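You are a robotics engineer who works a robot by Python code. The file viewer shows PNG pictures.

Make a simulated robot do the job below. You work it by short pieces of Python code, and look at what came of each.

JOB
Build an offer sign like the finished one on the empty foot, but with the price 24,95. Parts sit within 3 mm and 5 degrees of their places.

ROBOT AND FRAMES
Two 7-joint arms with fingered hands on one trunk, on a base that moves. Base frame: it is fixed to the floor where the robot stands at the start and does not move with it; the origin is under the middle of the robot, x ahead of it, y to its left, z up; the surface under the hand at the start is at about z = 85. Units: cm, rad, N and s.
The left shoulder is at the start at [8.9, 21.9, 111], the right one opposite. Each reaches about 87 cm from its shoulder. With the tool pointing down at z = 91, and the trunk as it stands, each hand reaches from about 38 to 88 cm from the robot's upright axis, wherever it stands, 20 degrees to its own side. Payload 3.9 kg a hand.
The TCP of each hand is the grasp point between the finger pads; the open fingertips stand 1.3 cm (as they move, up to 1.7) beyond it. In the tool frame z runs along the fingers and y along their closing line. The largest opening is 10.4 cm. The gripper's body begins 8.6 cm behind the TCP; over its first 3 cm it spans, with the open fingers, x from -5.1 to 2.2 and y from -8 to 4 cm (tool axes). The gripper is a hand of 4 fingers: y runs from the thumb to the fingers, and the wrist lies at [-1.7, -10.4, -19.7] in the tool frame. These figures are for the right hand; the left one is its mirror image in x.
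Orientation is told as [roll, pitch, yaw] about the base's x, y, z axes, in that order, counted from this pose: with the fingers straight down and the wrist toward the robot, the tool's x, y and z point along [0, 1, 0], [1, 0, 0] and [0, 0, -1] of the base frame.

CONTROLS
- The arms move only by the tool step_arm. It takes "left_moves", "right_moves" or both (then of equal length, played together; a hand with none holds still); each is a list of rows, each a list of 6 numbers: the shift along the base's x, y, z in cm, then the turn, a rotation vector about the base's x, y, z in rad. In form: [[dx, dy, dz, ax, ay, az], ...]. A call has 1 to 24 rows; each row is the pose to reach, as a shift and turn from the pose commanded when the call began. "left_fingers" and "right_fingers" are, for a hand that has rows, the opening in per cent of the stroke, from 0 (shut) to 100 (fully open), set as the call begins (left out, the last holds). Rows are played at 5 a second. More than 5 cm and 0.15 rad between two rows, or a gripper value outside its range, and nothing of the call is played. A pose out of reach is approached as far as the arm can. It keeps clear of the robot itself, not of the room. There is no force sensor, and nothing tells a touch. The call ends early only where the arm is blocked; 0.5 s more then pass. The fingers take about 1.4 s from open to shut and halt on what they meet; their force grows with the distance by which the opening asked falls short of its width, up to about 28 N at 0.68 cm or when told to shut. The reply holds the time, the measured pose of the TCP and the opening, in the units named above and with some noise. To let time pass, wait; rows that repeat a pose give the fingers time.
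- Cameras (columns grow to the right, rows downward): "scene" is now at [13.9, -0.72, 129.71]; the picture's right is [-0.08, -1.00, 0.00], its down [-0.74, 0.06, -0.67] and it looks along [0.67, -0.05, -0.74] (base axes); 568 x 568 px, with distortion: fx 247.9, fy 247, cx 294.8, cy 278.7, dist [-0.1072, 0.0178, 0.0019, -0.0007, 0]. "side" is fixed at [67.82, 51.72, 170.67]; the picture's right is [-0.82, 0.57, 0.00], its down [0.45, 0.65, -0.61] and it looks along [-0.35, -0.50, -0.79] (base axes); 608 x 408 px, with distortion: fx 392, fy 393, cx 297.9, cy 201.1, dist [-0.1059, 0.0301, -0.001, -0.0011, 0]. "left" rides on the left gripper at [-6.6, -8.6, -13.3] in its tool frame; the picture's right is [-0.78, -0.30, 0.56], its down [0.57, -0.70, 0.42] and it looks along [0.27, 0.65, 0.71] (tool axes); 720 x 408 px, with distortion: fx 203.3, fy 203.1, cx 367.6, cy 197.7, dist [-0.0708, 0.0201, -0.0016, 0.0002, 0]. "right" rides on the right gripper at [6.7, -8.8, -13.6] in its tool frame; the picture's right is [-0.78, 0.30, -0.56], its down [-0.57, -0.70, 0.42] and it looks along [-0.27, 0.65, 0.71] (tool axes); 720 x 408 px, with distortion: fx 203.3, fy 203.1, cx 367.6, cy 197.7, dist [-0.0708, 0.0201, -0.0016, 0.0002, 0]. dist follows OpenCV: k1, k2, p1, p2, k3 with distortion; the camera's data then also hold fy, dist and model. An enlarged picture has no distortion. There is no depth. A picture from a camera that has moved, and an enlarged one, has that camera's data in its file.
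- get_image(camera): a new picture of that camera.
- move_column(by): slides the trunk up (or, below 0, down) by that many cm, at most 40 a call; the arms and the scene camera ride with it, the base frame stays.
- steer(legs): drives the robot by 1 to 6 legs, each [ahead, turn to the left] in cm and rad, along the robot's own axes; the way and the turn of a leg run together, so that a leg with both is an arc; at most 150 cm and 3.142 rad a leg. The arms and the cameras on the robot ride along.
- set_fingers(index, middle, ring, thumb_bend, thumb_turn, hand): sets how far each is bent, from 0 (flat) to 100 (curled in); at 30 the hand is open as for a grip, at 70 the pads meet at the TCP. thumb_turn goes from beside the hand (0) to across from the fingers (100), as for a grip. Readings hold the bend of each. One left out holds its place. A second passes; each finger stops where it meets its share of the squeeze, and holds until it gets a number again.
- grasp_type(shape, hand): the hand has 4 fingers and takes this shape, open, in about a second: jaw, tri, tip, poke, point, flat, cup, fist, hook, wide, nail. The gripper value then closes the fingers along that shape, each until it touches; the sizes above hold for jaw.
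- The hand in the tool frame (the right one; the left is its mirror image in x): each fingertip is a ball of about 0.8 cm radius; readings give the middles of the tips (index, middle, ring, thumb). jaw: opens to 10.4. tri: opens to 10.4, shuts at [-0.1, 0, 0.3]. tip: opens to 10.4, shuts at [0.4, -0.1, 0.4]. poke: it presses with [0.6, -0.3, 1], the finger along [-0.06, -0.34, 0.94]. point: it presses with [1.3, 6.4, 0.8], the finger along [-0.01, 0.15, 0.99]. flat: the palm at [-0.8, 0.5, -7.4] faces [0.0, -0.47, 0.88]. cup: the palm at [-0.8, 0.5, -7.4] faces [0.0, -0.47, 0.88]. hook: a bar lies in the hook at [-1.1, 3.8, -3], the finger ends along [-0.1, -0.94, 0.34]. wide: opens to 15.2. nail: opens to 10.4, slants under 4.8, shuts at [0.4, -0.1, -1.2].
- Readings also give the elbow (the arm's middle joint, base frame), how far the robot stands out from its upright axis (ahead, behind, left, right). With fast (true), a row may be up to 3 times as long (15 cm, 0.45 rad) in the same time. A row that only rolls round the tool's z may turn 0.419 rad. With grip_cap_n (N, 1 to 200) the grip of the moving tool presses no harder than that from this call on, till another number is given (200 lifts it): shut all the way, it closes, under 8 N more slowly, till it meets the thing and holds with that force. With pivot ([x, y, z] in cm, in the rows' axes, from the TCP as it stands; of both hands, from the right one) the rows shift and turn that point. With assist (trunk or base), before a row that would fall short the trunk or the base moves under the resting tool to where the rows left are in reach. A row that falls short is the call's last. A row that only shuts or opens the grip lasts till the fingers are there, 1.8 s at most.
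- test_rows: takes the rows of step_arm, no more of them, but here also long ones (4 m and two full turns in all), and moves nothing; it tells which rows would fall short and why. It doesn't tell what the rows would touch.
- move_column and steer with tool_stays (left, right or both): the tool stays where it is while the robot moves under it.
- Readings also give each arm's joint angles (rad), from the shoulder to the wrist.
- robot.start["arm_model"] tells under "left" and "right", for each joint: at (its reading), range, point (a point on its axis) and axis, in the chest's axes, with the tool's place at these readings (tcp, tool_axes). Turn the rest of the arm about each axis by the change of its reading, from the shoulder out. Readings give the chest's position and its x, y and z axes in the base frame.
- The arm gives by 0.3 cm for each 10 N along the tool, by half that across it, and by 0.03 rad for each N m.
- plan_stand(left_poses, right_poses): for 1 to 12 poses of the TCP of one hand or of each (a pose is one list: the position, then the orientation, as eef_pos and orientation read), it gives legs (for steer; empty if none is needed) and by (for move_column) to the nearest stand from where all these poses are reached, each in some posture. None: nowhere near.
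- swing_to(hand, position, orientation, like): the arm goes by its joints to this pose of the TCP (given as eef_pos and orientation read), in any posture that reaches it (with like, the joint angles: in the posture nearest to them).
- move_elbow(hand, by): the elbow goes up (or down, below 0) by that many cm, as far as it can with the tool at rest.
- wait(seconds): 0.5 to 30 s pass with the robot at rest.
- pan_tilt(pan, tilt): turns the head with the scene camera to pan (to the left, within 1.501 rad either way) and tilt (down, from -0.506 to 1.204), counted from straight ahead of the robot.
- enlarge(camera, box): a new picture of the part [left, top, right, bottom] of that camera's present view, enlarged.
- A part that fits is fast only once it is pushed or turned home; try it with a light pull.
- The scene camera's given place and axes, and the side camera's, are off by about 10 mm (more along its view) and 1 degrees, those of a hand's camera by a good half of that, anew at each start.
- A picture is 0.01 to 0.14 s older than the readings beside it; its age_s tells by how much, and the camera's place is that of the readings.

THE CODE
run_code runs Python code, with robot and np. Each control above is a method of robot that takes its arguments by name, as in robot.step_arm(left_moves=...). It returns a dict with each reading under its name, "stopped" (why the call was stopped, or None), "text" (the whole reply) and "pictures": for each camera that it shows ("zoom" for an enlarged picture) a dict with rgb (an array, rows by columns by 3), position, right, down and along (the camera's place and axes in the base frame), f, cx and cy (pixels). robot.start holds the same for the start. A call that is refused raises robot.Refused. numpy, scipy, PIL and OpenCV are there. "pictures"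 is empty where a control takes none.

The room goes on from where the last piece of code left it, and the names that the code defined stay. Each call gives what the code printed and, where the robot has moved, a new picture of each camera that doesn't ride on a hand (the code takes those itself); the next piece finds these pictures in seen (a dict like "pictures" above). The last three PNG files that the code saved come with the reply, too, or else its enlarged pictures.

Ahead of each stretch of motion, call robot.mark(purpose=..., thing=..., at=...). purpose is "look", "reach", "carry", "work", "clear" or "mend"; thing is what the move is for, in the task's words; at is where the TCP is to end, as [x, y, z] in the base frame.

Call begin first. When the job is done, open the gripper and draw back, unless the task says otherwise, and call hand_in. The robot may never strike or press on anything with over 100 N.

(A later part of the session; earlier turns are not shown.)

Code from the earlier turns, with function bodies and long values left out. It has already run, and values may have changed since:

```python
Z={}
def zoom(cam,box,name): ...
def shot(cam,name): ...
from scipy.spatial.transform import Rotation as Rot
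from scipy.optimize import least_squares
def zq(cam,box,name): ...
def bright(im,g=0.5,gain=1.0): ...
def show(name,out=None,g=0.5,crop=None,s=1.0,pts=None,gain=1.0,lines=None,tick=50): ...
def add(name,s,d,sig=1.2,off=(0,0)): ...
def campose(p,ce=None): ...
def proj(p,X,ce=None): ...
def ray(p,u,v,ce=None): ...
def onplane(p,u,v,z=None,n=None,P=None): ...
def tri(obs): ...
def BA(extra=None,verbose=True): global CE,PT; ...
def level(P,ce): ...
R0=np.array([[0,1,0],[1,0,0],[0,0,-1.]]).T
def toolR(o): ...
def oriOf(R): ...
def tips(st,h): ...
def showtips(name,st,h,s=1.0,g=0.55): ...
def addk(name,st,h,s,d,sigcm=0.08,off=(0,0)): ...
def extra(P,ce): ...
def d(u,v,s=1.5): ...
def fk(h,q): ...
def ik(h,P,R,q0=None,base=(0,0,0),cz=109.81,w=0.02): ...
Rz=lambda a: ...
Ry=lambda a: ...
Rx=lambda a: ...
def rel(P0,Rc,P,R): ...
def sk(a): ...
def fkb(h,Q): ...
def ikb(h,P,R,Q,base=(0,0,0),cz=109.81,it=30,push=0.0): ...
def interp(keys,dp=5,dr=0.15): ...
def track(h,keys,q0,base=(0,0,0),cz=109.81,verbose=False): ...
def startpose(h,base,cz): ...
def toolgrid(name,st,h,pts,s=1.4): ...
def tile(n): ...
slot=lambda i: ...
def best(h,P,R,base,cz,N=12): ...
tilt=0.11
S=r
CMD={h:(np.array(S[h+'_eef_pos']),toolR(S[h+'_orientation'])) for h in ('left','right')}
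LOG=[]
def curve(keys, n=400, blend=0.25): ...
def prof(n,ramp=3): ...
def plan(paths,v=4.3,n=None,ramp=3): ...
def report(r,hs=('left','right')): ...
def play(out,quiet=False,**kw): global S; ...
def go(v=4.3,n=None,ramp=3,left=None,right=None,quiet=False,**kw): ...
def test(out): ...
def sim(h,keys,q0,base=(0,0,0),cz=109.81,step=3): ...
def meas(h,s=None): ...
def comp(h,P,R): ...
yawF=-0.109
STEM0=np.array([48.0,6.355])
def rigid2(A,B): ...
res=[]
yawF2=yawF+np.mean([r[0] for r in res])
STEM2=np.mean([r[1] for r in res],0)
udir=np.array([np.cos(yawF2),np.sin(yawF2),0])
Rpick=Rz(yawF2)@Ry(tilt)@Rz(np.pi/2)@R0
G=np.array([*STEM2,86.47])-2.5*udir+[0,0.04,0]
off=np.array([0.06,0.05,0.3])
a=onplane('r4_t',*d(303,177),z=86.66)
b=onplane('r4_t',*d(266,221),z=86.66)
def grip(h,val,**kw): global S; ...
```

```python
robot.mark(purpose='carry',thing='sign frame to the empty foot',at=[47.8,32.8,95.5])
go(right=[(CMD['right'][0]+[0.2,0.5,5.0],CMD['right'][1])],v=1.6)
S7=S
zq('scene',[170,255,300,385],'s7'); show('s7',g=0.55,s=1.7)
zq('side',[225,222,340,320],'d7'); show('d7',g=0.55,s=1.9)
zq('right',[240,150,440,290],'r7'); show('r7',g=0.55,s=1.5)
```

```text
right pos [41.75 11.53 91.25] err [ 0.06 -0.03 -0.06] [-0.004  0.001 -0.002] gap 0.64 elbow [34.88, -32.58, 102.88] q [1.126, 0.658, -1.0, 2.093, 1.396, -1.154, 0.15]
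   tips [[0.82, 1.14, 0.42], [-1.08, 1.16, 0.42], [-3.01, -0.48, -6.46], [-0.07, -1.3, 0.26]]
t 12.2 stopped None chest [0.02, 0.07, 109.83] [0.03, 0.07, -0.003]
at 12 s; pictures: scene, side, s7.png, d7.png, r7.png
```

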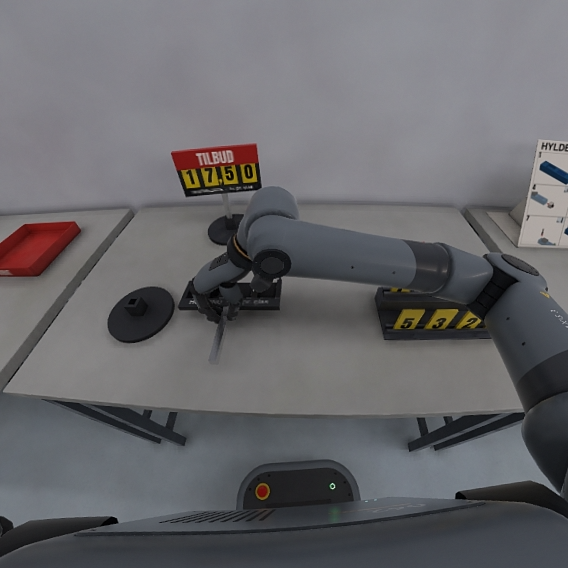

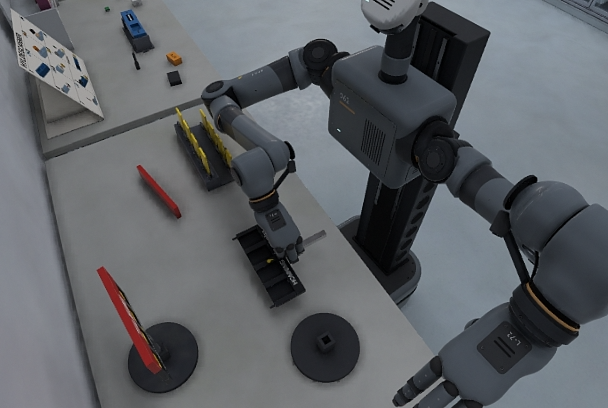

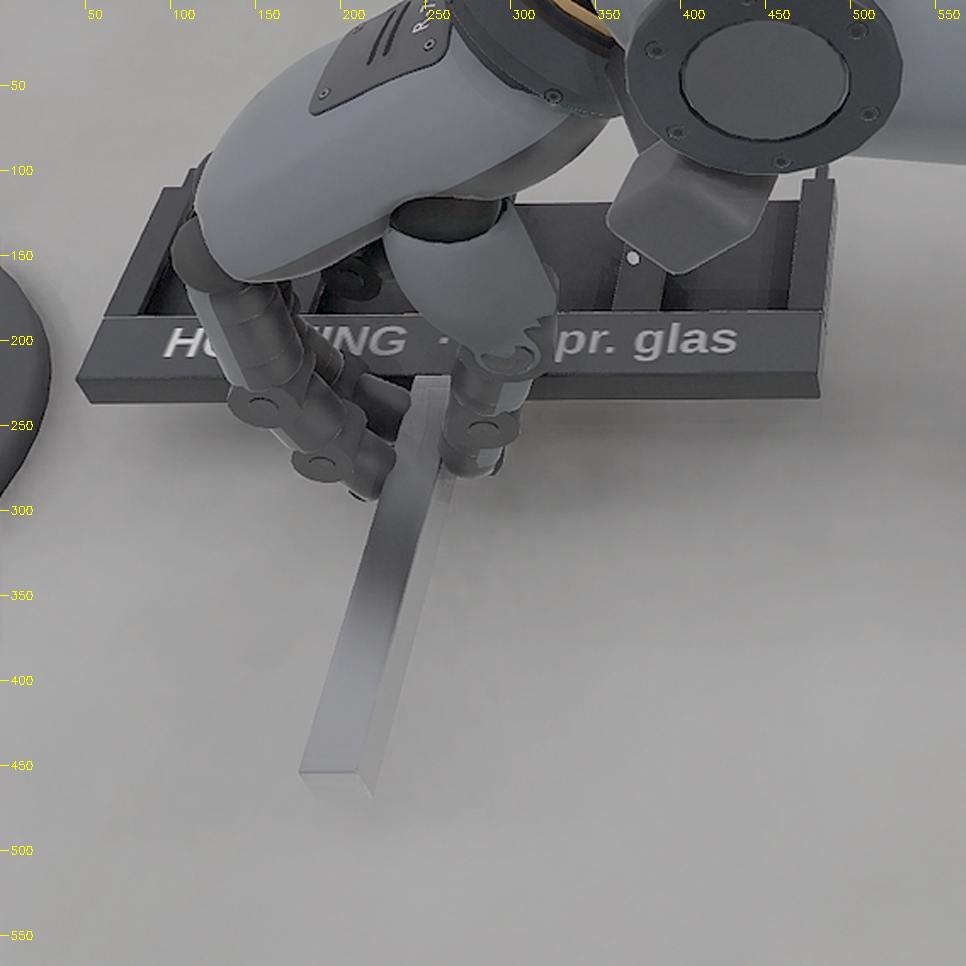

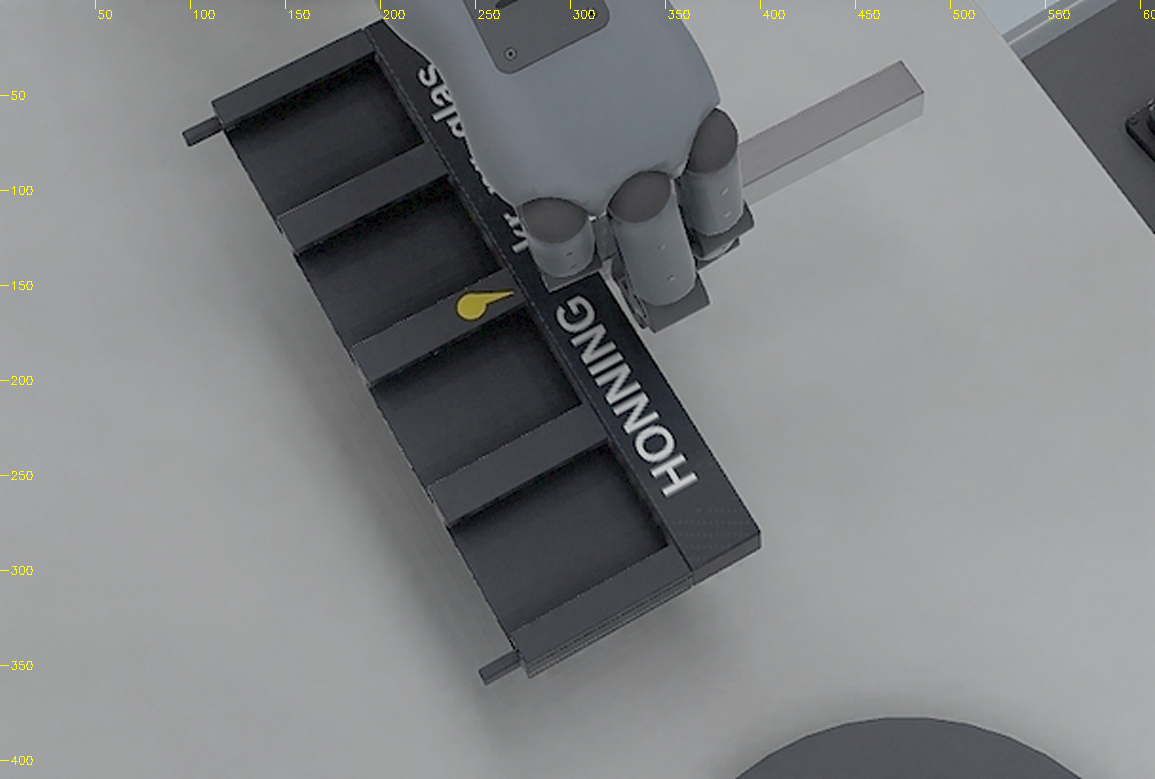

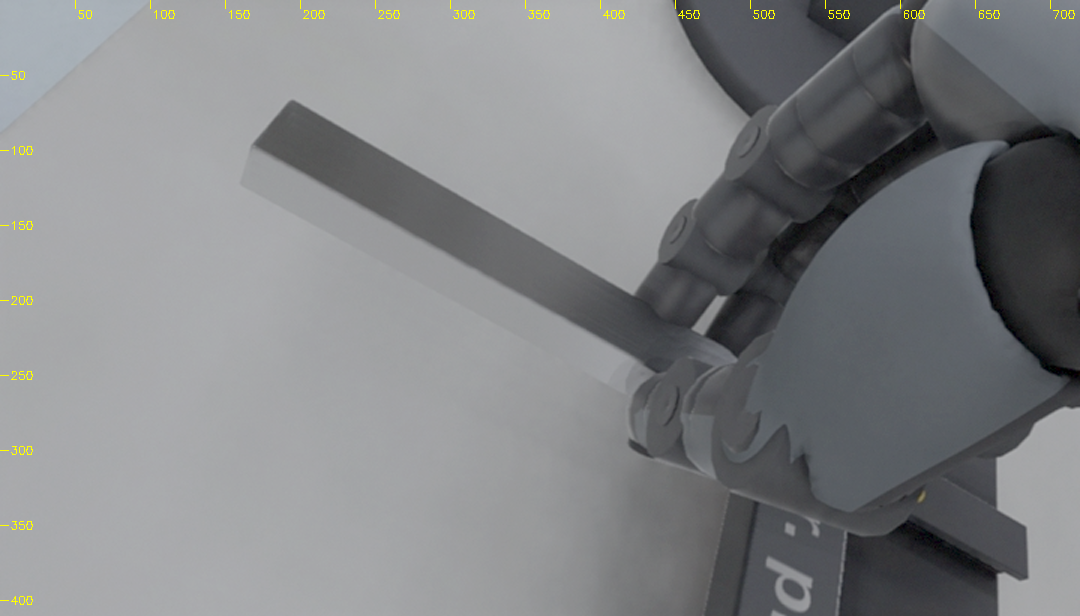

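```python
FM=dict(FfBL=(-.6,10.3,0),FfBR=(-.6,-10.3,0),FbBL=(.6,10.3,0),FbBR=(.6,-10.3,0),FfTL=(-.6,10.3,7.4),FfTR=(-.6,-10.3,7.4),FbTL=(.6,10.3,7.4),FbTR=(.6,-10.3,7.4),
 D1L=(-.6,5.65,7.4),D1R=(-.6,4.35,7.4),D2L=(-.6,.65,7.4),D2R=(-.6,-.65,7.4),D3L=(-.6,-4.35,7.4),D3R=(-.6,-5.65,7.4),D4L=(-.6,-9.35,7.4),D0R=(-.6,9.35,7.4),
 TtL=(-.68,.68,-11.5),TtR=(-.68,-.68,-11.5),TbL=(.68,.68,-11.5),TbR=(.68,-.68,-11.5),comma=(-.6,.25,2.45))
def fitpose(model,obs,P0_,R0_,verbose=True,prior=None):
    def res(x):
        R=Rot.from_rotvec(x[3:]).as_matrix()@R0_; P=P0_+x[:3]; r=[]
        for n,s,dd in obs:
            X=P+np.array([model[k] for k in dd])@R.T; p=Z[n]
            dep=(X-p['position'])@p['along']
            r.append(((proj(n,X)-np.array([d(*dd[k],s) for k in dd]))*(dep/p['f'])[:,None]).ravel())
        if prior is not None: r.append(x*prior)
        return np.concatenate(r)
    s_=least_squares(res,np.zeros(6),loss='soft_l1',f_scale=0.08); x=s_.x
    if verbose:
        i=0
        for n,s,dd in obs:
            print(n,{k:np.round(s_.fun[i+2*j:i+2*j+2],2).tolist() for j,k in enumerate(dd)}); i+=2*len(dd)
    return P0_+x[:3],Rot.from_rotvec(x[3:]).as_matrix()@R0_
Rlie=Rz(yawF2)@Ry(np.pi/2)
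Pf,Rf=fitpose(FM,[('s7',1.7,dict(FfBL=(77,379),FbBL=(90,403),FfBR=(817,373),FbBR=(820,398),FfTL=(164,187),FfTR=(835,179),D4L=(802,179),TtL=(299,772),TtR=(358,772),TbR=(374,797))),
 ('d7',1.9,dict(FfBL=(760,530),FbBL=(760,548),FfTL=(526,663),FfTR=(212,102),TtL=(924,92),TtR=(902,61),TbL=(922,115),D1L=(447,524),D2L=(369,384),D3L=(296,252),comma=(514,293))),
 ('r7',1.5,dict(TtL=(292,99),TtR=(252,146),TbR=(240,184),D3L=(1027,528),D3R=(1028,579)))],np.array([44,11,90.]),Rlie)
print(Pf,Rf,Rot.from_matrix(Rlie.T@Rf).as_rotvec())
print('tips in frame',(tips(S,'right')-Pf)@Rf)
print('corners z',[(k,round((Pf+Rf@FM[k])[2],2)) for k in ('FbTL','FbTR','TbL')])
```

```text
s7 {'FfBL': [-0.08, -0.06], 'FbBL': [0.02, 0.03], 'FfBR': [0.01, -0.02], 'FbBR': [0.03, 0.05], 'FfTL': [0.01, 0.01], 'FfTR': [0.0, 0.01], 'D4L': [0.05, 0.02], 'TtL': [-0.03, -0.04], 'TtR': [-0.03, -0.03], 'TbR': [-0.04, 0.04]}
d7 {'FfBL': [0.04, 0.05], 'FbBL': [0.06, 0.01], 'FfTL': [0.06, -0.01], 'FfTR': [0.02, 0.0], 'TtL': [0.03, 0.0], 'TtR': [-0.03, -0.05], 'TbL': [0.05, -0.01], 'D1L': [0.09, 0.01], 'D2L': [0.06, -0.01], 'D3L': [0.01, -0.04], 'comma': [0.05, 0.02]}
r7 {'TtL': [0.07, 0.07], 'TtR': [0.05, 0.09], 'TbR': [0.06, 0.1], 'D3L': [0.08, 4.54], 'D3R': [0.1, 4.78]}
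[43.997 11.234 90.564] [[-0.048  0.088  0.995]
 [-0.022  0.996 -0.089]
 [-0.999 -0.027 -0.046]] [-0.033  0.046 -0.027]
tips in frame [[-0.255  1.262 -3.097]
 [-0.129  1.214 -1.201]
 [-6.81  -0.725  1.113]
 [-0.279 -1.212 -2.29 ]]
corners z [('FbTL', np.float64(89.35)), ('FbTR', np.float64(89.9)), ('TbL', np.float64(90.4))]
at 12 s; pictures: none, as the robot has not moved
```

```python
def inhand(h,P,R,s=None):
    Pm,Rm=meas(h,s); return Rm.T@(P-Pm),Rm.T@R
def toolfor(ih,P,R):
    Rt=R@ih[1].T; return np.array(P)-Rt@ih[0],Rt
IH=inhand('right',Pf,Rf)
SC=np.mean([PT[k] for k in ('SiFL','SiFR','SiBR','SiBL','SoFL','SoFR','SoBR','SoBL')],0); yawS=-0.066; print(SC)
Pe,Re=toolfor(IH,[*SC[:2],98.15],Rz(yawS)); print('end',Pe,Re,'housing',Pe+Re@[9.5,-10.8,-16],Pe+Re@[9.0,-9,-14])
Ph,Rh=toolfor(IH,[*SC[:2],SC[2]+11.5+1.5],Rz(yawS))
Pm_,Rm_=toolfor(IH,[47.0,27,103.5],Rz(yawS)@Ry(0.45))
out=plan({'right':[(Pm_,Rm_),(Ph,Rh)]},v=3.0)
for P,R in out['right']:
    Pq=P+R@IH[0]; Rq=R@IH[1]; print(np.round(P,1),'tip',np.round(Pq+Rq@[0,0,-11.5],1),'top',np.round(Pq+Rq@[0,0,7.4],1))
test(out)
```

```text
[47.777 32.79  89.784]
end [47.2   32.908 95.856] [[-0.064  0.035  0.997]
 [ 0.04   0.999 -0.032]
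 [-0.997  0.038 -0.066]] housing [30.26  23.012 87.027] [32.349 24.725 87.462]
[41.8 11.8 91.5] tip [32.6 12.5 91.1] top [51.4 10.9 90.7]
[41.9 12.5 91.9] tip [32.8 13.2 91.1] top [51.6 11.6 91.6]
[42.2 13.6 92.6] tip [33.1 14.2 91.1] top [51.8 12.7 93.1]
[42.5 14.8 93.4] tip [33.6 15.4 91.1] top [52.1 13.9 94.7]
[42.8 15.9 94.2] tip [34.1 16.5 91.1] top [52.2 15.1 96.4]
[43.  17.1 95. ] tip [34.7 17.7 91.1] top [52.3 16.3 98. ]
[43.3 18.3 95.8] tip [35.3 18.8 91.2] top [52.2 17.5 99.6]
[43.6 19.5 96.6] tip [36.1 20.  91.3] top [ 52.2  18.8 101.1]
[43.9 20.7 97.4] tip [36.8 21.1 91.4] top [ 52.   20.  102.6]
[44.2 21.8 98.1] tip [37.7 22.2 91.6] top [ 51.8  21.2 104.1]
[44.5 23.  98.9] tip [38.6 23.4 91.9] top [ 51.6  22.5 105.6]
[44.8 24.2 99.7] tip [39.5 24.5 92.1] top [ 51.2  23.7 106.9]
[ 45.1  25.4 100.4] tip [40.5 25.6 92.4] top [ 50.9  24.9 108.2]
[ 45.4  26.6 100.9] tip [41.5 26.7 92.5] top [ 50.5  26.1 109.1]
[ 45.7  27.7 101.2] tip [42.6 27.8 92.5] top [ 50.   27.3 109.8]
[ 46.   28.9 101.2] tip [43.7 28.9 92.3] top [ 49.6  28.5 110.3]
[ 46.3  30.  101.1] tip [44.8 30.  92. ] top [ 49.1  29.7 110.4]
[ 46.7  31.1 100.9] tip [45.9 31.1 91.7] top [ 48.6  30.9 110.4]
[ 47.   32.1 100.7] tip [46.9 32.  91.4] top [ 48.2  31.9 110.3]
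[ 47.1  32.7 100.5] tip [47.5 32.6 91.3] top [ 47.9  32.6 110.2]
[ 47.2  32.9 100.5] tip [47.8 32.8 91.3] top [ 47.8  32.8 110.2]
21 rows; every row is in reach
right fingertips at the last pose, as now bent (base frame): [[47.6, 34.0, 99.8], [47.7, 34.0, 101.6], [41.0, 32.5, 103.9], [47.4, 31.6, 100.6]]
at 12 s; pictures: scene, side
```

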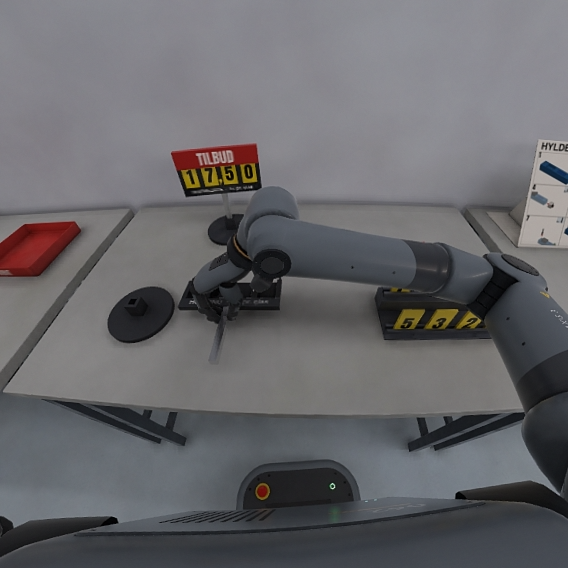

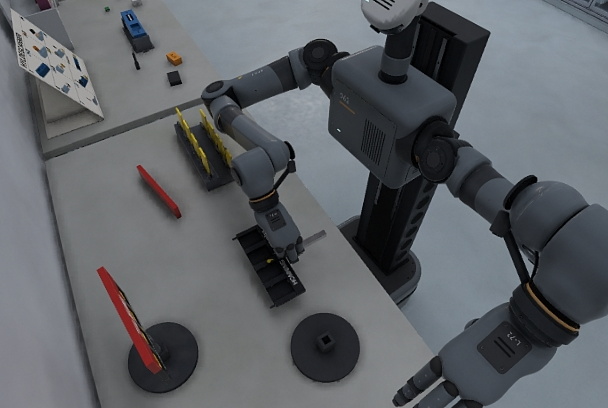

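```python
play(out)
S8=S
def box(cam,X,w,h=None):
    r=robot.get_image(camera=cam); p=dict(r['pictures'][cam],cam=cam); u,v=proj(p,np.array(X,float)); h=h or w
    H,W=p['rgb'].shape[:2]; u=np.clip(u,w/2,W-w/2); v=np.clip(v,h/2,H-h/2)
    return [int(u-w/2),int(v-h/2),int(u+w/2),int(v+h/2)]
def look(cam,X,name,w,h=None,**kw):
    zq(cam,box(cam,X,w,h),name); show(name,**kw)
look('right',SC+[0,0,2],'r8',150,90,g=0.5,s=1.5)
look('side',SC+[0,0,6],'d8',150,130,g=0.5,s=2)
look('scene',SC+[0,0,9],'s8',190,190,g=0.5,s=1.7)
```

```text
right pos [ 47.29  32.94 100.44] err [ 0.09  0.03 -0.05] [ 0.004 -0.002 -0.   ] gap 0.67 elbow [35.45, -9.68, 110.31] q [1.672, -0.009, -1.658, 1.562, -0.091, -1.286, 0.485]
   tips [[0.82, 1.14, 0.42], [-1.12, 1.15, 0.32], [-2.98, -0.4, -6.43], [-0.03, -1.33, 0.17]]
t 16.7 stopped None chest [0.02, -0.05, 109.56] [0.03, 0.07, -0.003]
at 17 s; pictures: scene, side, r8.png, d8.png, s8.png
```

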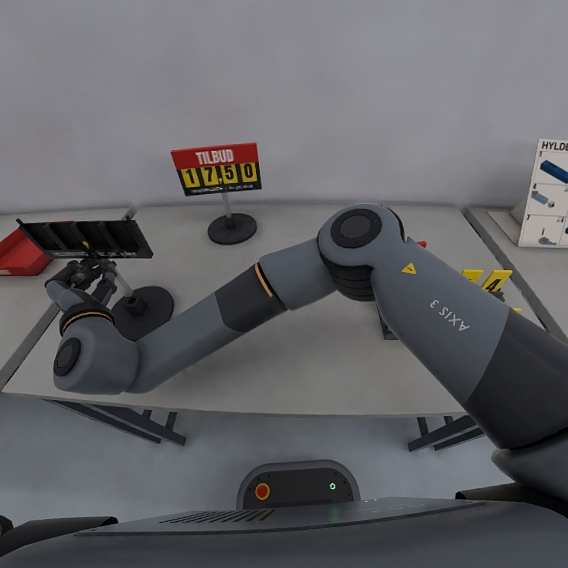

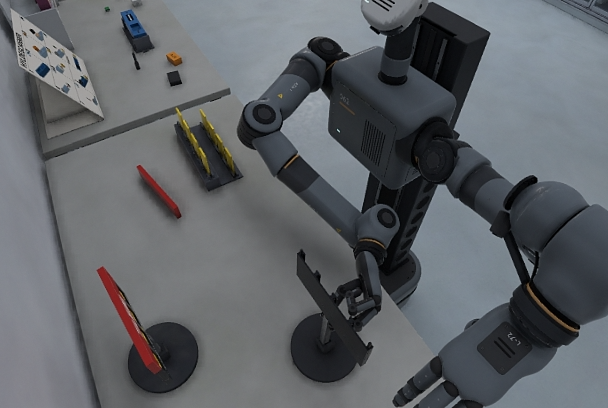

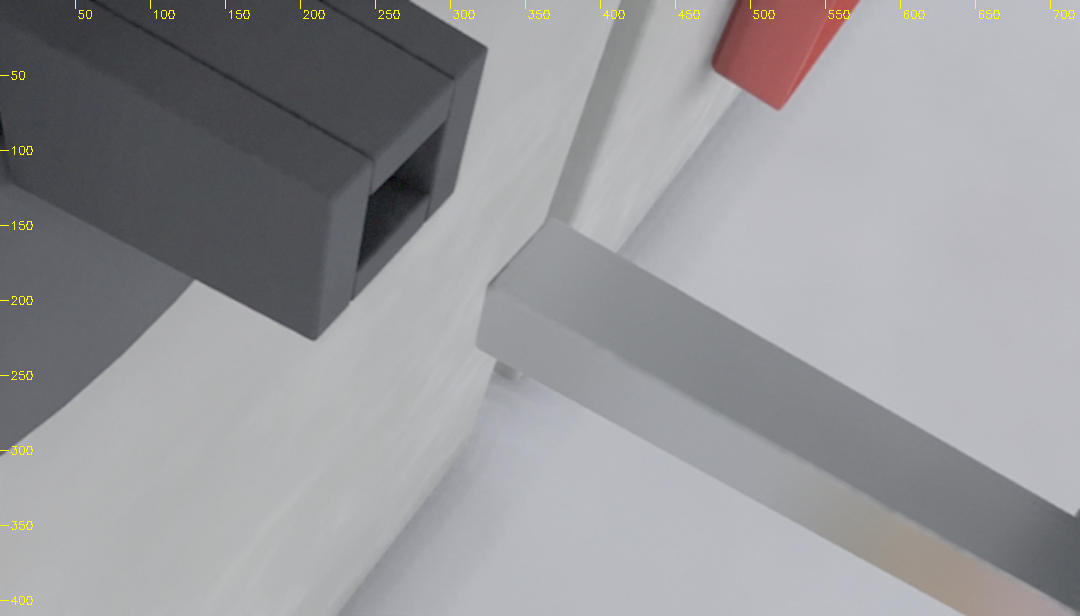

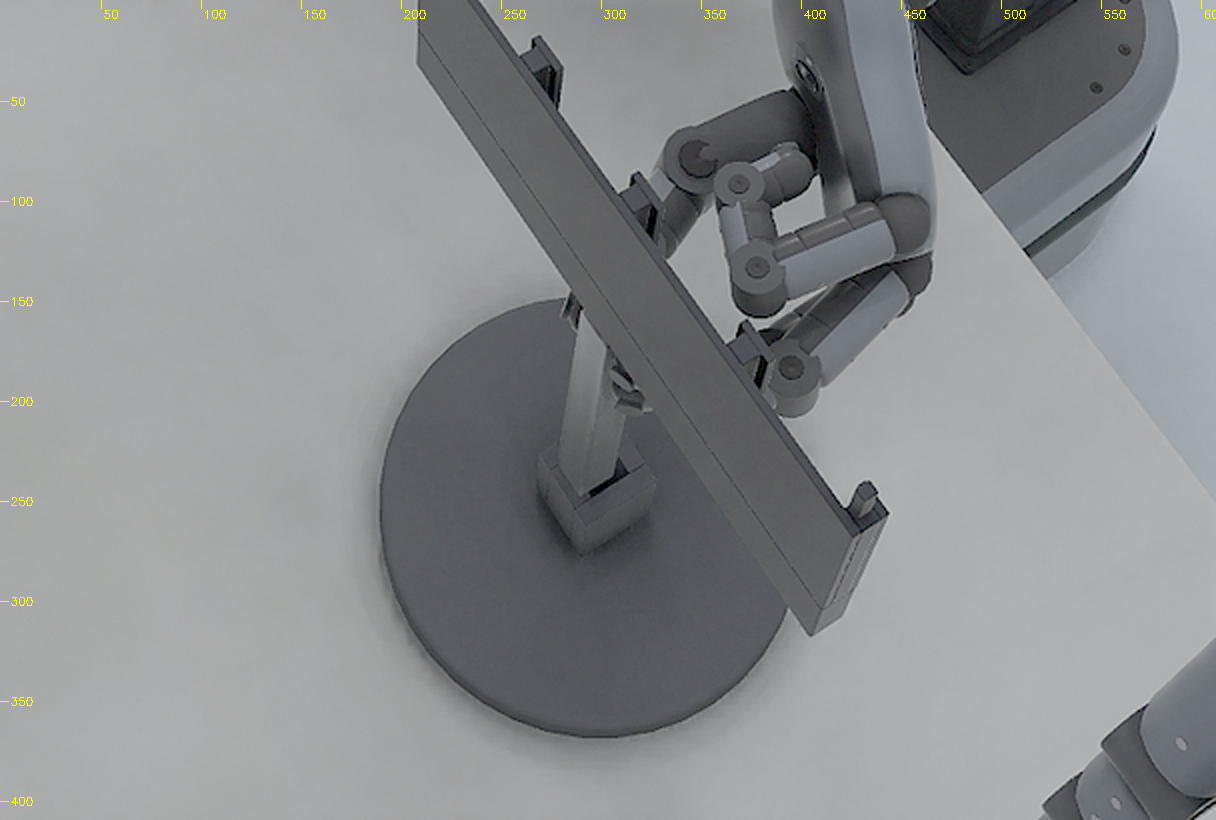

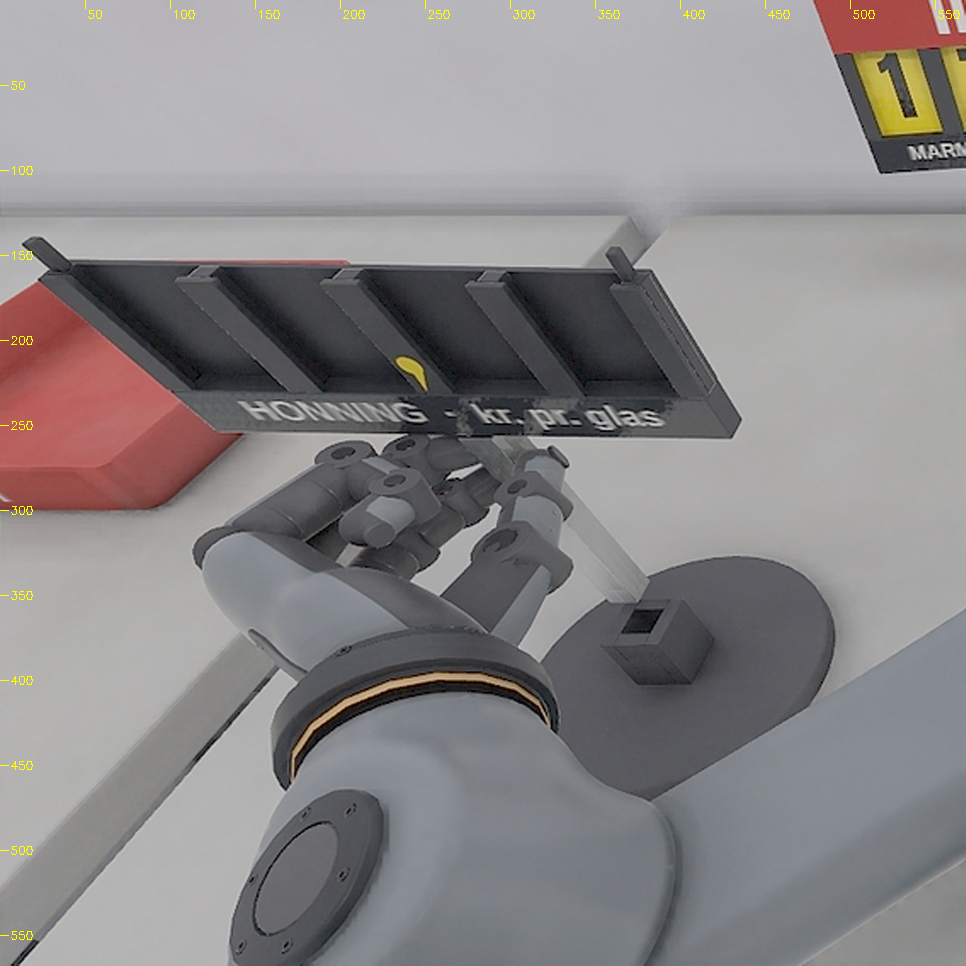

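```python
look('side',SC+[0,0,2],'d8z',70,50,g=0.5,s=1.6)
look('scene',SC+[0,0,2],'s8z',60,60,g=0.6,s=1.6)
look('side',SC+[0,0,18],'d8t',130,130,g=0.45,s=2.4)
```

```text
at 17 s; pictures: d8z.png, s8z.png, d8t.png
```

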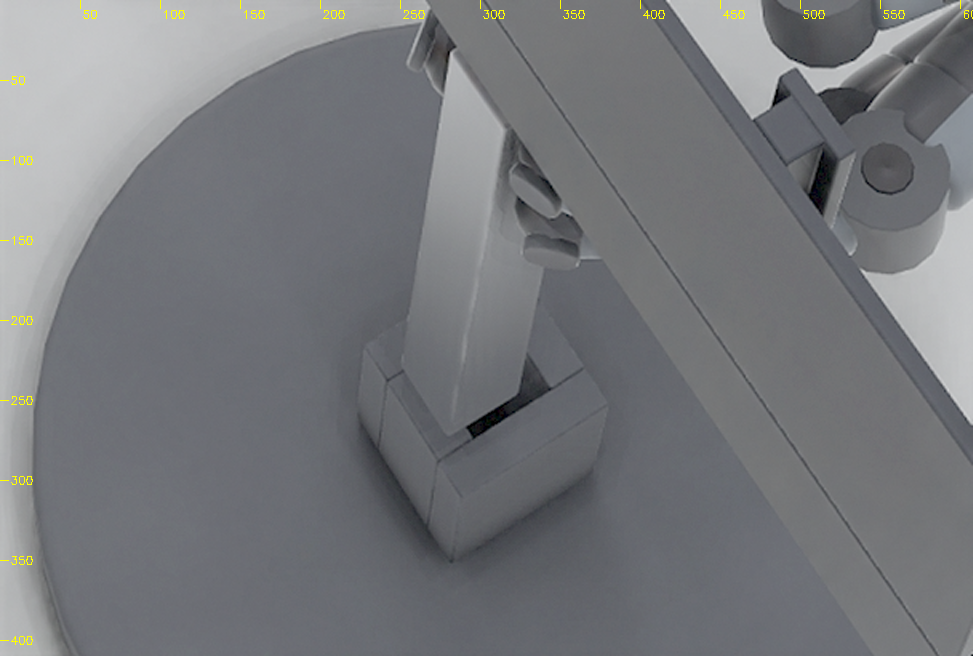

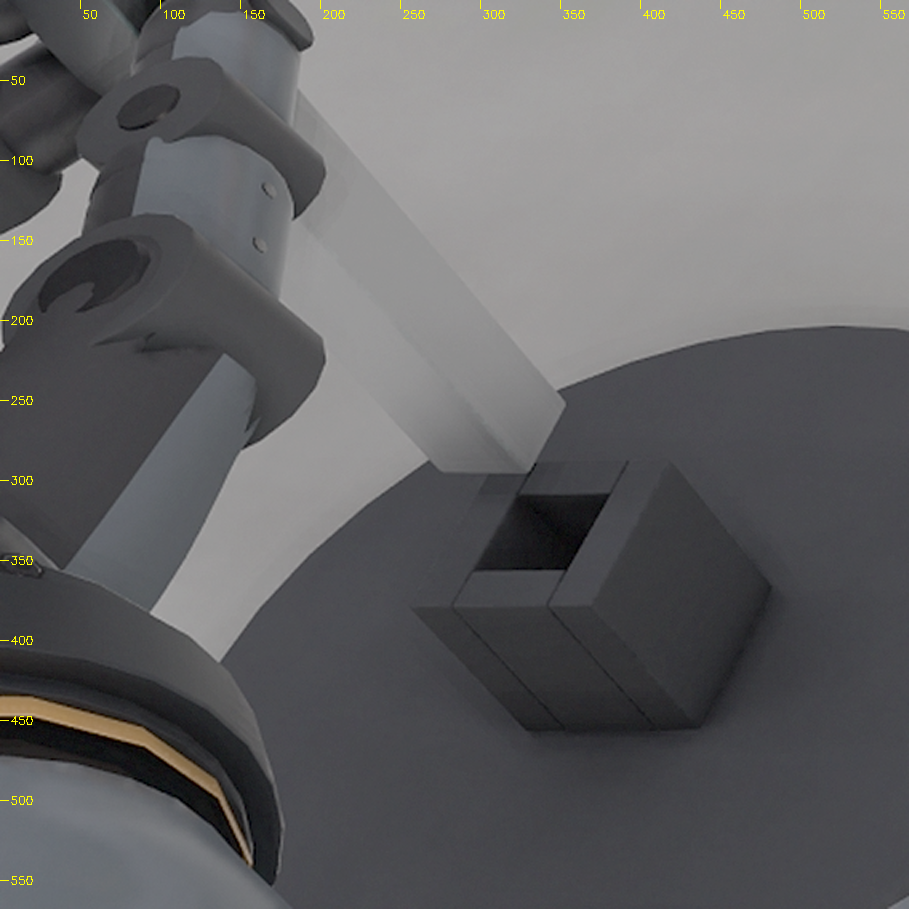

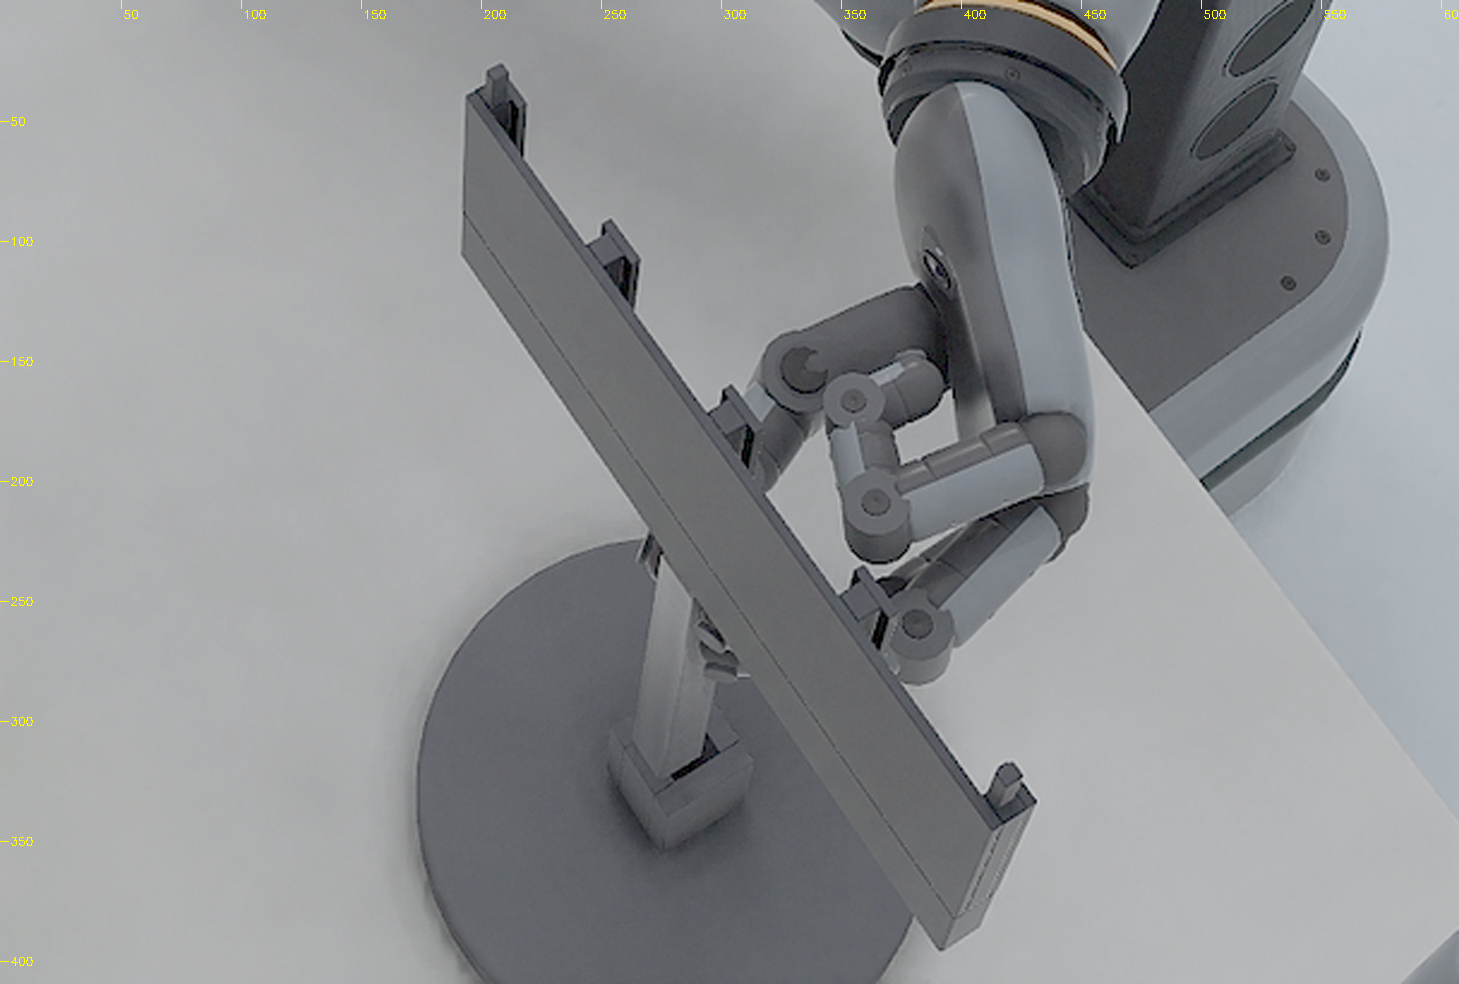

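```python
SM={}
for a,sx in (('F',-1),('B',1)):
    for b,sy in (('L',1),('R',-1)):
        SM['So'+a+b]=SC+Rz(yawS)@[sx*1.43,sy*1.43,0]; SM['Si'+a+b]=SC+Rz(yawS)@[sx*.75,sy*.75,0]
def anchor(name,s,dd,world):
    p=Z[name]; e=np.array([d(*dd[k],s) for k in dd])-proj(p,np.array([world[k] for k in dd])); m=e.mean(0)
    k=(world[list(dd)[0]]-p['position'])@p['along']/p['f']
    p['cx']+=m[0]; p['cy']+=m[1]; print(name,'shift cm',np.round(m*k,2),'res',np.round((e-m)*k,2).tolist())
anchor('r8',1.5,dict(SoFL=(487,47),SoFR=(331,197),SoBR=(315,340),SoBL=(454,191),SiFL=(444,123),SiFR=(371,195),SiBR=(357,271),SiBL=(429,195)),SM)
anchor('d8z',1.6,dict(SoBR=(364,345),SoBL=(461,499),SoFL=(608,404),SiFL=(552,389),SiBL=(473,439)),SM)
anchor('s8z',1.6,dict(SoFL=(411,607),SoFR=(594,605),SoBR=(670,461),SiFL=(473,570),SiFR=(567,569),SiBR=(611,493),SiBL=(516,495)),SM)
anchor('s8',1.7,dict(SoFL=(602,645),SoFR=(660,644),SoBR=(684,599)),SM)
anchor('d8t',2.4,dict(SoBL=(665,812),SoFL=(753,760),SoBR=(609,730)),SM)
Pf,Rf=fitpose(FM,[('r8',1.5,dict(TtL=(552,215),TtR=(487,287),TbR=(475,345))),('d8z',1.6,dict(TbR=(401,359),TbL=(449,435),TtL=(520,392))),('s8z',1.6,dict(TtL=(441,472),TtR=(528,473),TbR=(567,403))),
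 ('s8',1.7,dict(FfTL=(38,279),FfBL=(218,431),FfBR=(733,438),FbBR=(742,418),FfTR=(634,286),FbTR=(652,269),D1L=(175,280),D2L=(320,282),D3L=(466,284))),
 ('d8t',2.4,dict(FbTR=(467,95),FbBR=(462,254),FbBL=(941,951),FbTL=(993,829),FfTL=(1037,801)))],np.array([*SC[:2],102.8]),Rz(yawS))
tip=Pf+Rf@[0,0,-11.5]; print('tip-socket',Rz(-yawS)@(tip-SC),'rot',Rot.from_matrix(Rz(-yawS)@Rf).as_rotvec())
print('tips in frame',(tips(S,'right')-Pf)@Rf)
```

```text
r8 shift cm [-0.03 -0.33] res [[-0.01, -0.02], [-0.05, -0.07], [0.01, 0.0], [0.03, 0.04], [-0.03, 0.05], [0.03, -0.05], [0.02, 0.0], [0.0, 0.05]]
d8z shift cm [-0.01  0.  ] res [[-0.01, -0.0], [-0.01, 0.02], [-0.0, -0.01], [0.03, -0.02], [-0.01, 0.0]]
s8z shift cm [-0.02  0.01] res [[0.03, 0.02], [0.05, 0.01], [-0.03, 0.01], [-0.0, -0.01], [-0.01, -0.01], [-0.0, -0.02], [-0.04, 0.0]]
s8 shift cm [ 0.05 -0.01] res [[0.02, 0.0], [0.04, -0.02], [-0.06, 0.02]]
d8t shift cm [-0.07 -0.02] res [[-0.03, -0.09], [0.03, -0.02], [-0.01, 0.11]]
r8 {'TtL': [0.01, 0.01], 'TtR': [0.03, 0.01], 'TbR': [0.02, 0.02]}
d8z {'TbR': [0.01, 0.04], 'TbL': [-0.01, -0.01], 'TtL': [-0.01, -0.02]}
s8z {'TtL': [-0.01, 0.02], 'TtR': [0.0, 0.02], 'TbR': [-0.0, 0.01]}
s8 {'FfTL': [0.01, -0.01], 'FfBL': [-0.03, 0.01], 'FfBR': [-0.02, 0.01], 'FbBR': [0.08, -0.03], 'FfTR': [0.11, 0.05], 'FbTR': [0.02, -0.08], 'D1L': [-0.03, 0.03], 'D2L': [-0.01, 0.03], 'D3L': [-0.04, 0.04]}
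d8t {'FbTR': [0.02, 0.01], 'FbBR': [-0.02, -0.04], 'FbBL': [-0.06, 0.02], 'FbTL': [-0.02, 0.05], 'FfTL': [0.03, 0.0]}
tip-socket [0.709 0.168 1.482] rot [ 0.033 -0.051 -0.001]
tips in frame [[-0.452  1.413 -3.132]
 [-0.328  1.407 -1.193]
 [-6.766 -0.371  1.416]
 [-0.525 -1.07  -2.284]]
at 17 s; pictures: none, as the robot has not moved
```

```python
def shiftobj(h,Pn,Rn,Pg,Rg):
    # commanded tool pose that takes a held thing from (Pn,Rn) to (Pg,Rg)
    Pm,Rm=meas(h); dR=Rg@Rn.T
    return CMD[h][0]+(np.array(Pg)+dR@(Pm-Pn)-Pm), dR@CMD[h][1]
go(right=[shiftobj('right',Pf,Rf,SC+[0,0,12.0],Rz(yawS))],n=4)
look('right',SC+[0,0,2],'r9',150,90,g=0.5,s=1.5)
look('side',SC+[0,0,2],'d9z',70,50,g=0.5,s=1.6)
look('scene',SC+[0,0,2],'s9z',60,60,g=0.6,s=1.6)
```

```text
right pos [47.16 33.03 99.5 ] err [ 0.19 -0.03 -0.05] [ 0.001 -0.001 -0.003] gap 0.67 elbow [35.52, -9.79, 110.68] q [1.663, -0.012, -1.639, 1.569, -0.03, -1.272, 0.449]
   tips [[0.82, 1.14, 0.42], [-1.12, 1.15, 0.32], [-2.98, -0.4, -6.43], [-0.03, -1.33, 0.17]]
t 17.9 stopped None chest [0.01, -0.03, 109.56] [0.03, 0.07, -0.003]
at 18 s; pictures: scene, side, r9.png, d9z.png, s9z.png
```

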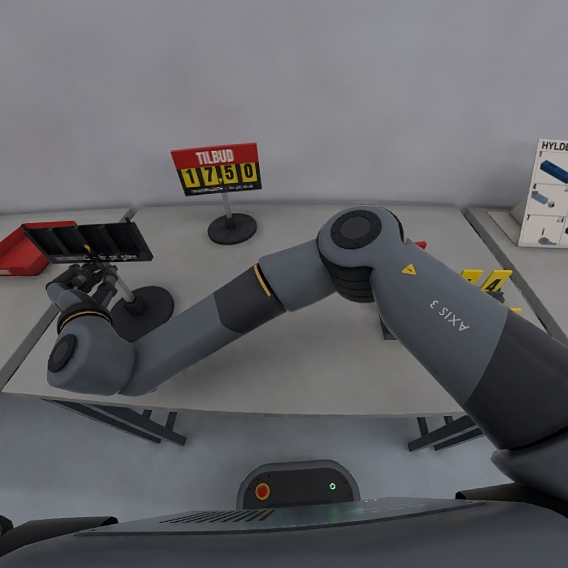

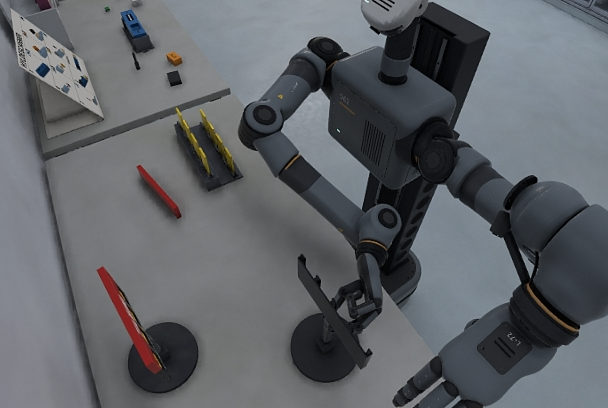

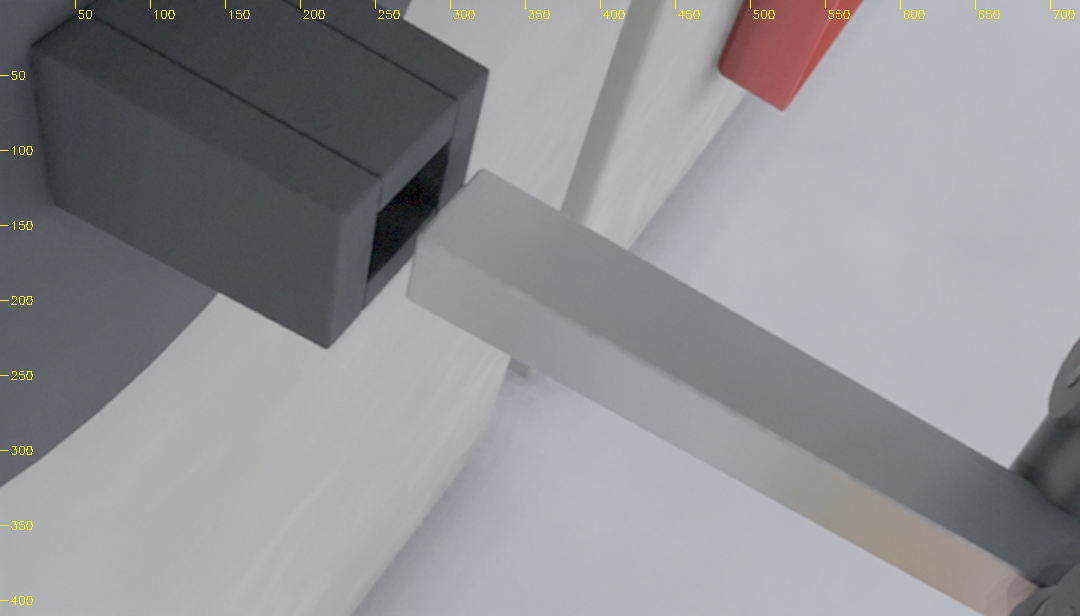

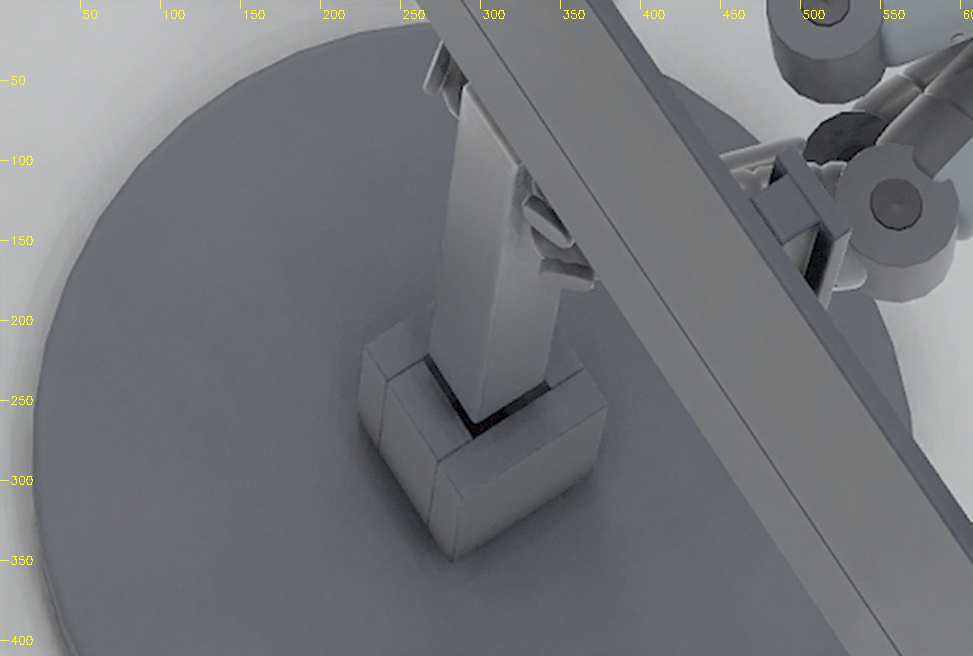

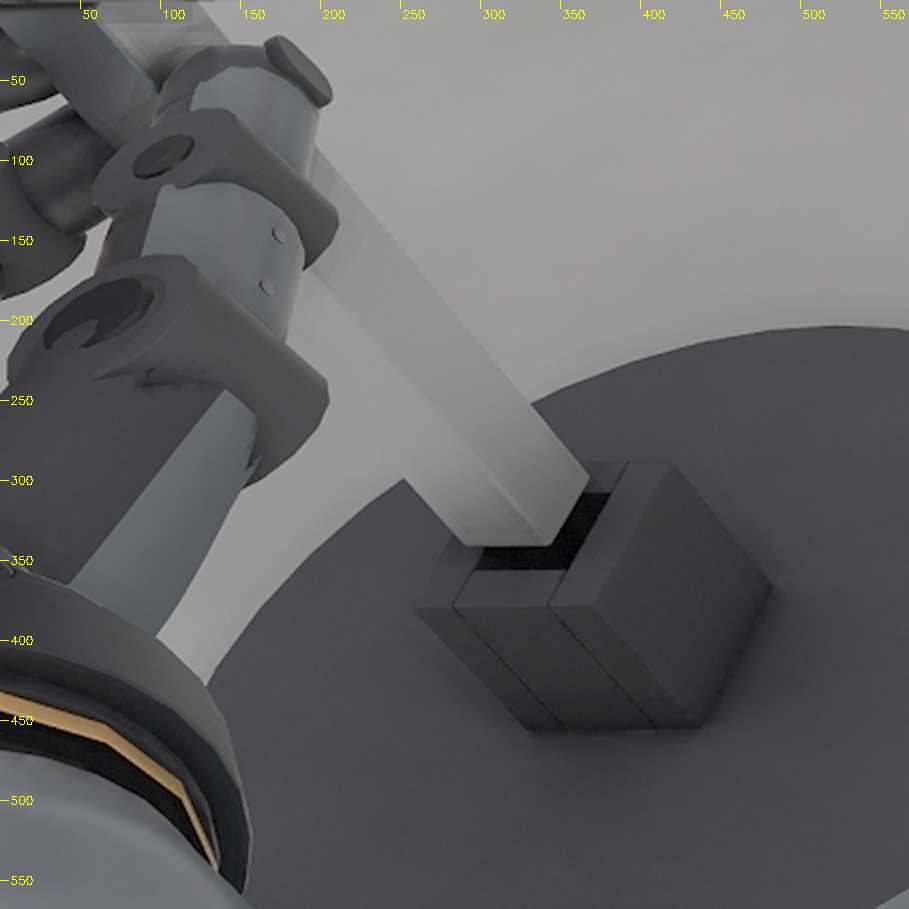

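```python
anchor('r9',1.5,dict(SoFL=(489,70),SoFR=(342,215),SoBR=(329,349),SiFL=(448,143),SiFR=(379,212),SiBR=(367,282)),SM)
anchor('d9z',1.6,dict(SoBR=(364,345),SoBL=(461,499),SoFL=(608,404),SiFL=(552,389),SiBL=(473,439),SiBR=(425,360)),SM)
anchor('s9z',1.6,dict(SoFL=(411,607),SoFR=(594,605),SoBR=(670,461),SiFL=(473,570),SiFR=(567,569),SiBR=(611,493)),SM)
Pf,Rf=fitpose(FM,[('r9',1.5,dict(TtL=(483,168),TtR=(418,239),TbR=(406,295))),('d9z',1.6,dict(TbR=(428,352),TbL=(474,425),TtL=(545,381))),('s9z',1.6,dict(TtL=(465,546),TtR=(552,546),TbR=(591,476)))],SC+[0,0,12.],Rz(yawS),prior=np.array([0,0,0,3,3,3]))
tip=Pf+Rf@[0,0,-11.5]; print('tip-socket',Rz(-yawS)@(tip-SC),'rot',Rot.from_matrix(Rz(-yawS)@Rf).as_rotvec())
```

```text
r9 shift cm [-0.07 -0.22] res [[0.0, -0.0], [-0.04, -0.05], [0.02, 0.01], [-0.03, 0.07], [0.03, -0.03], [0.02, -0.0]]
d9z shift cm [-0.    0.01] res [[-0.02, -0.0], [-0.02, 0.02], [-0.01, -0.01], [0.03, -0.02], [-0.01, 0.0], [0.04, 0.01]]
s9z shift cm [-0.02  0.01] res [[0.03, 0.02], [0.05, 0.01], [-0.04, 0.01], [-0.01, -0.01], [-0.02, -0.01], [-0.01, -0.02]]
r9 {'TtL': [-0.01, -0.02], 'TtR': [-0.0, -0.02], 'TbR': [-0.01, 0.03]}
d9z {'TbR': [-0.0, 0.0], 'TbL': [0.01, -0.01], 'TtL': [-0.01, -0.01]}
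s9z {'TtL': [-0.01, -0.01], 'TtR': [-0.02, -0.02], 'TbR': [-0.0, 0.01]}
tip-socket [0.045 0.001 0.488] rot [0.001 0.    0.001]
at 18 s; pictures: none, as the robot has not moved
```

```python
P,R=CMD['right']
play({'right':[(P+[-0.045,0,-z],R) for z in (0.2,0.5,0.85,1.3,1.8)]})
look('right',SC+[0,0,2],'r10',150,90,g=0.5,s=1.2)
look('side',SC+[0,0,8],'d10',130,130,g=0.5,s=2)
look('scene',SC+[0,0,9],'s10',190,190,g=0.5,s=1.7)
```

```text
right pos [46.84 33.14 97.75] err [-0.08  0.08 -0.  ] [ 0.001 -0.001 -0.003] gap 0.67 elbow [35.24, -9.2, 110.4] q [1.677, -0.033, -1.695, 1.548, -0.033, -1.272, 0.51]
   tips [[0.82, 1.14, 0.42], [-1.12, 1.15, 0.32], [-2.98, -0.4, -6.43], [-0.03, -1.33, 0.17]]
t 19.4 stopped None chest [0.01, -0.05, 109.76] [0.03, 0.07, -0.003]
at 19 s; pictures: scene, side, r10.png, d10.png, s10.png
```

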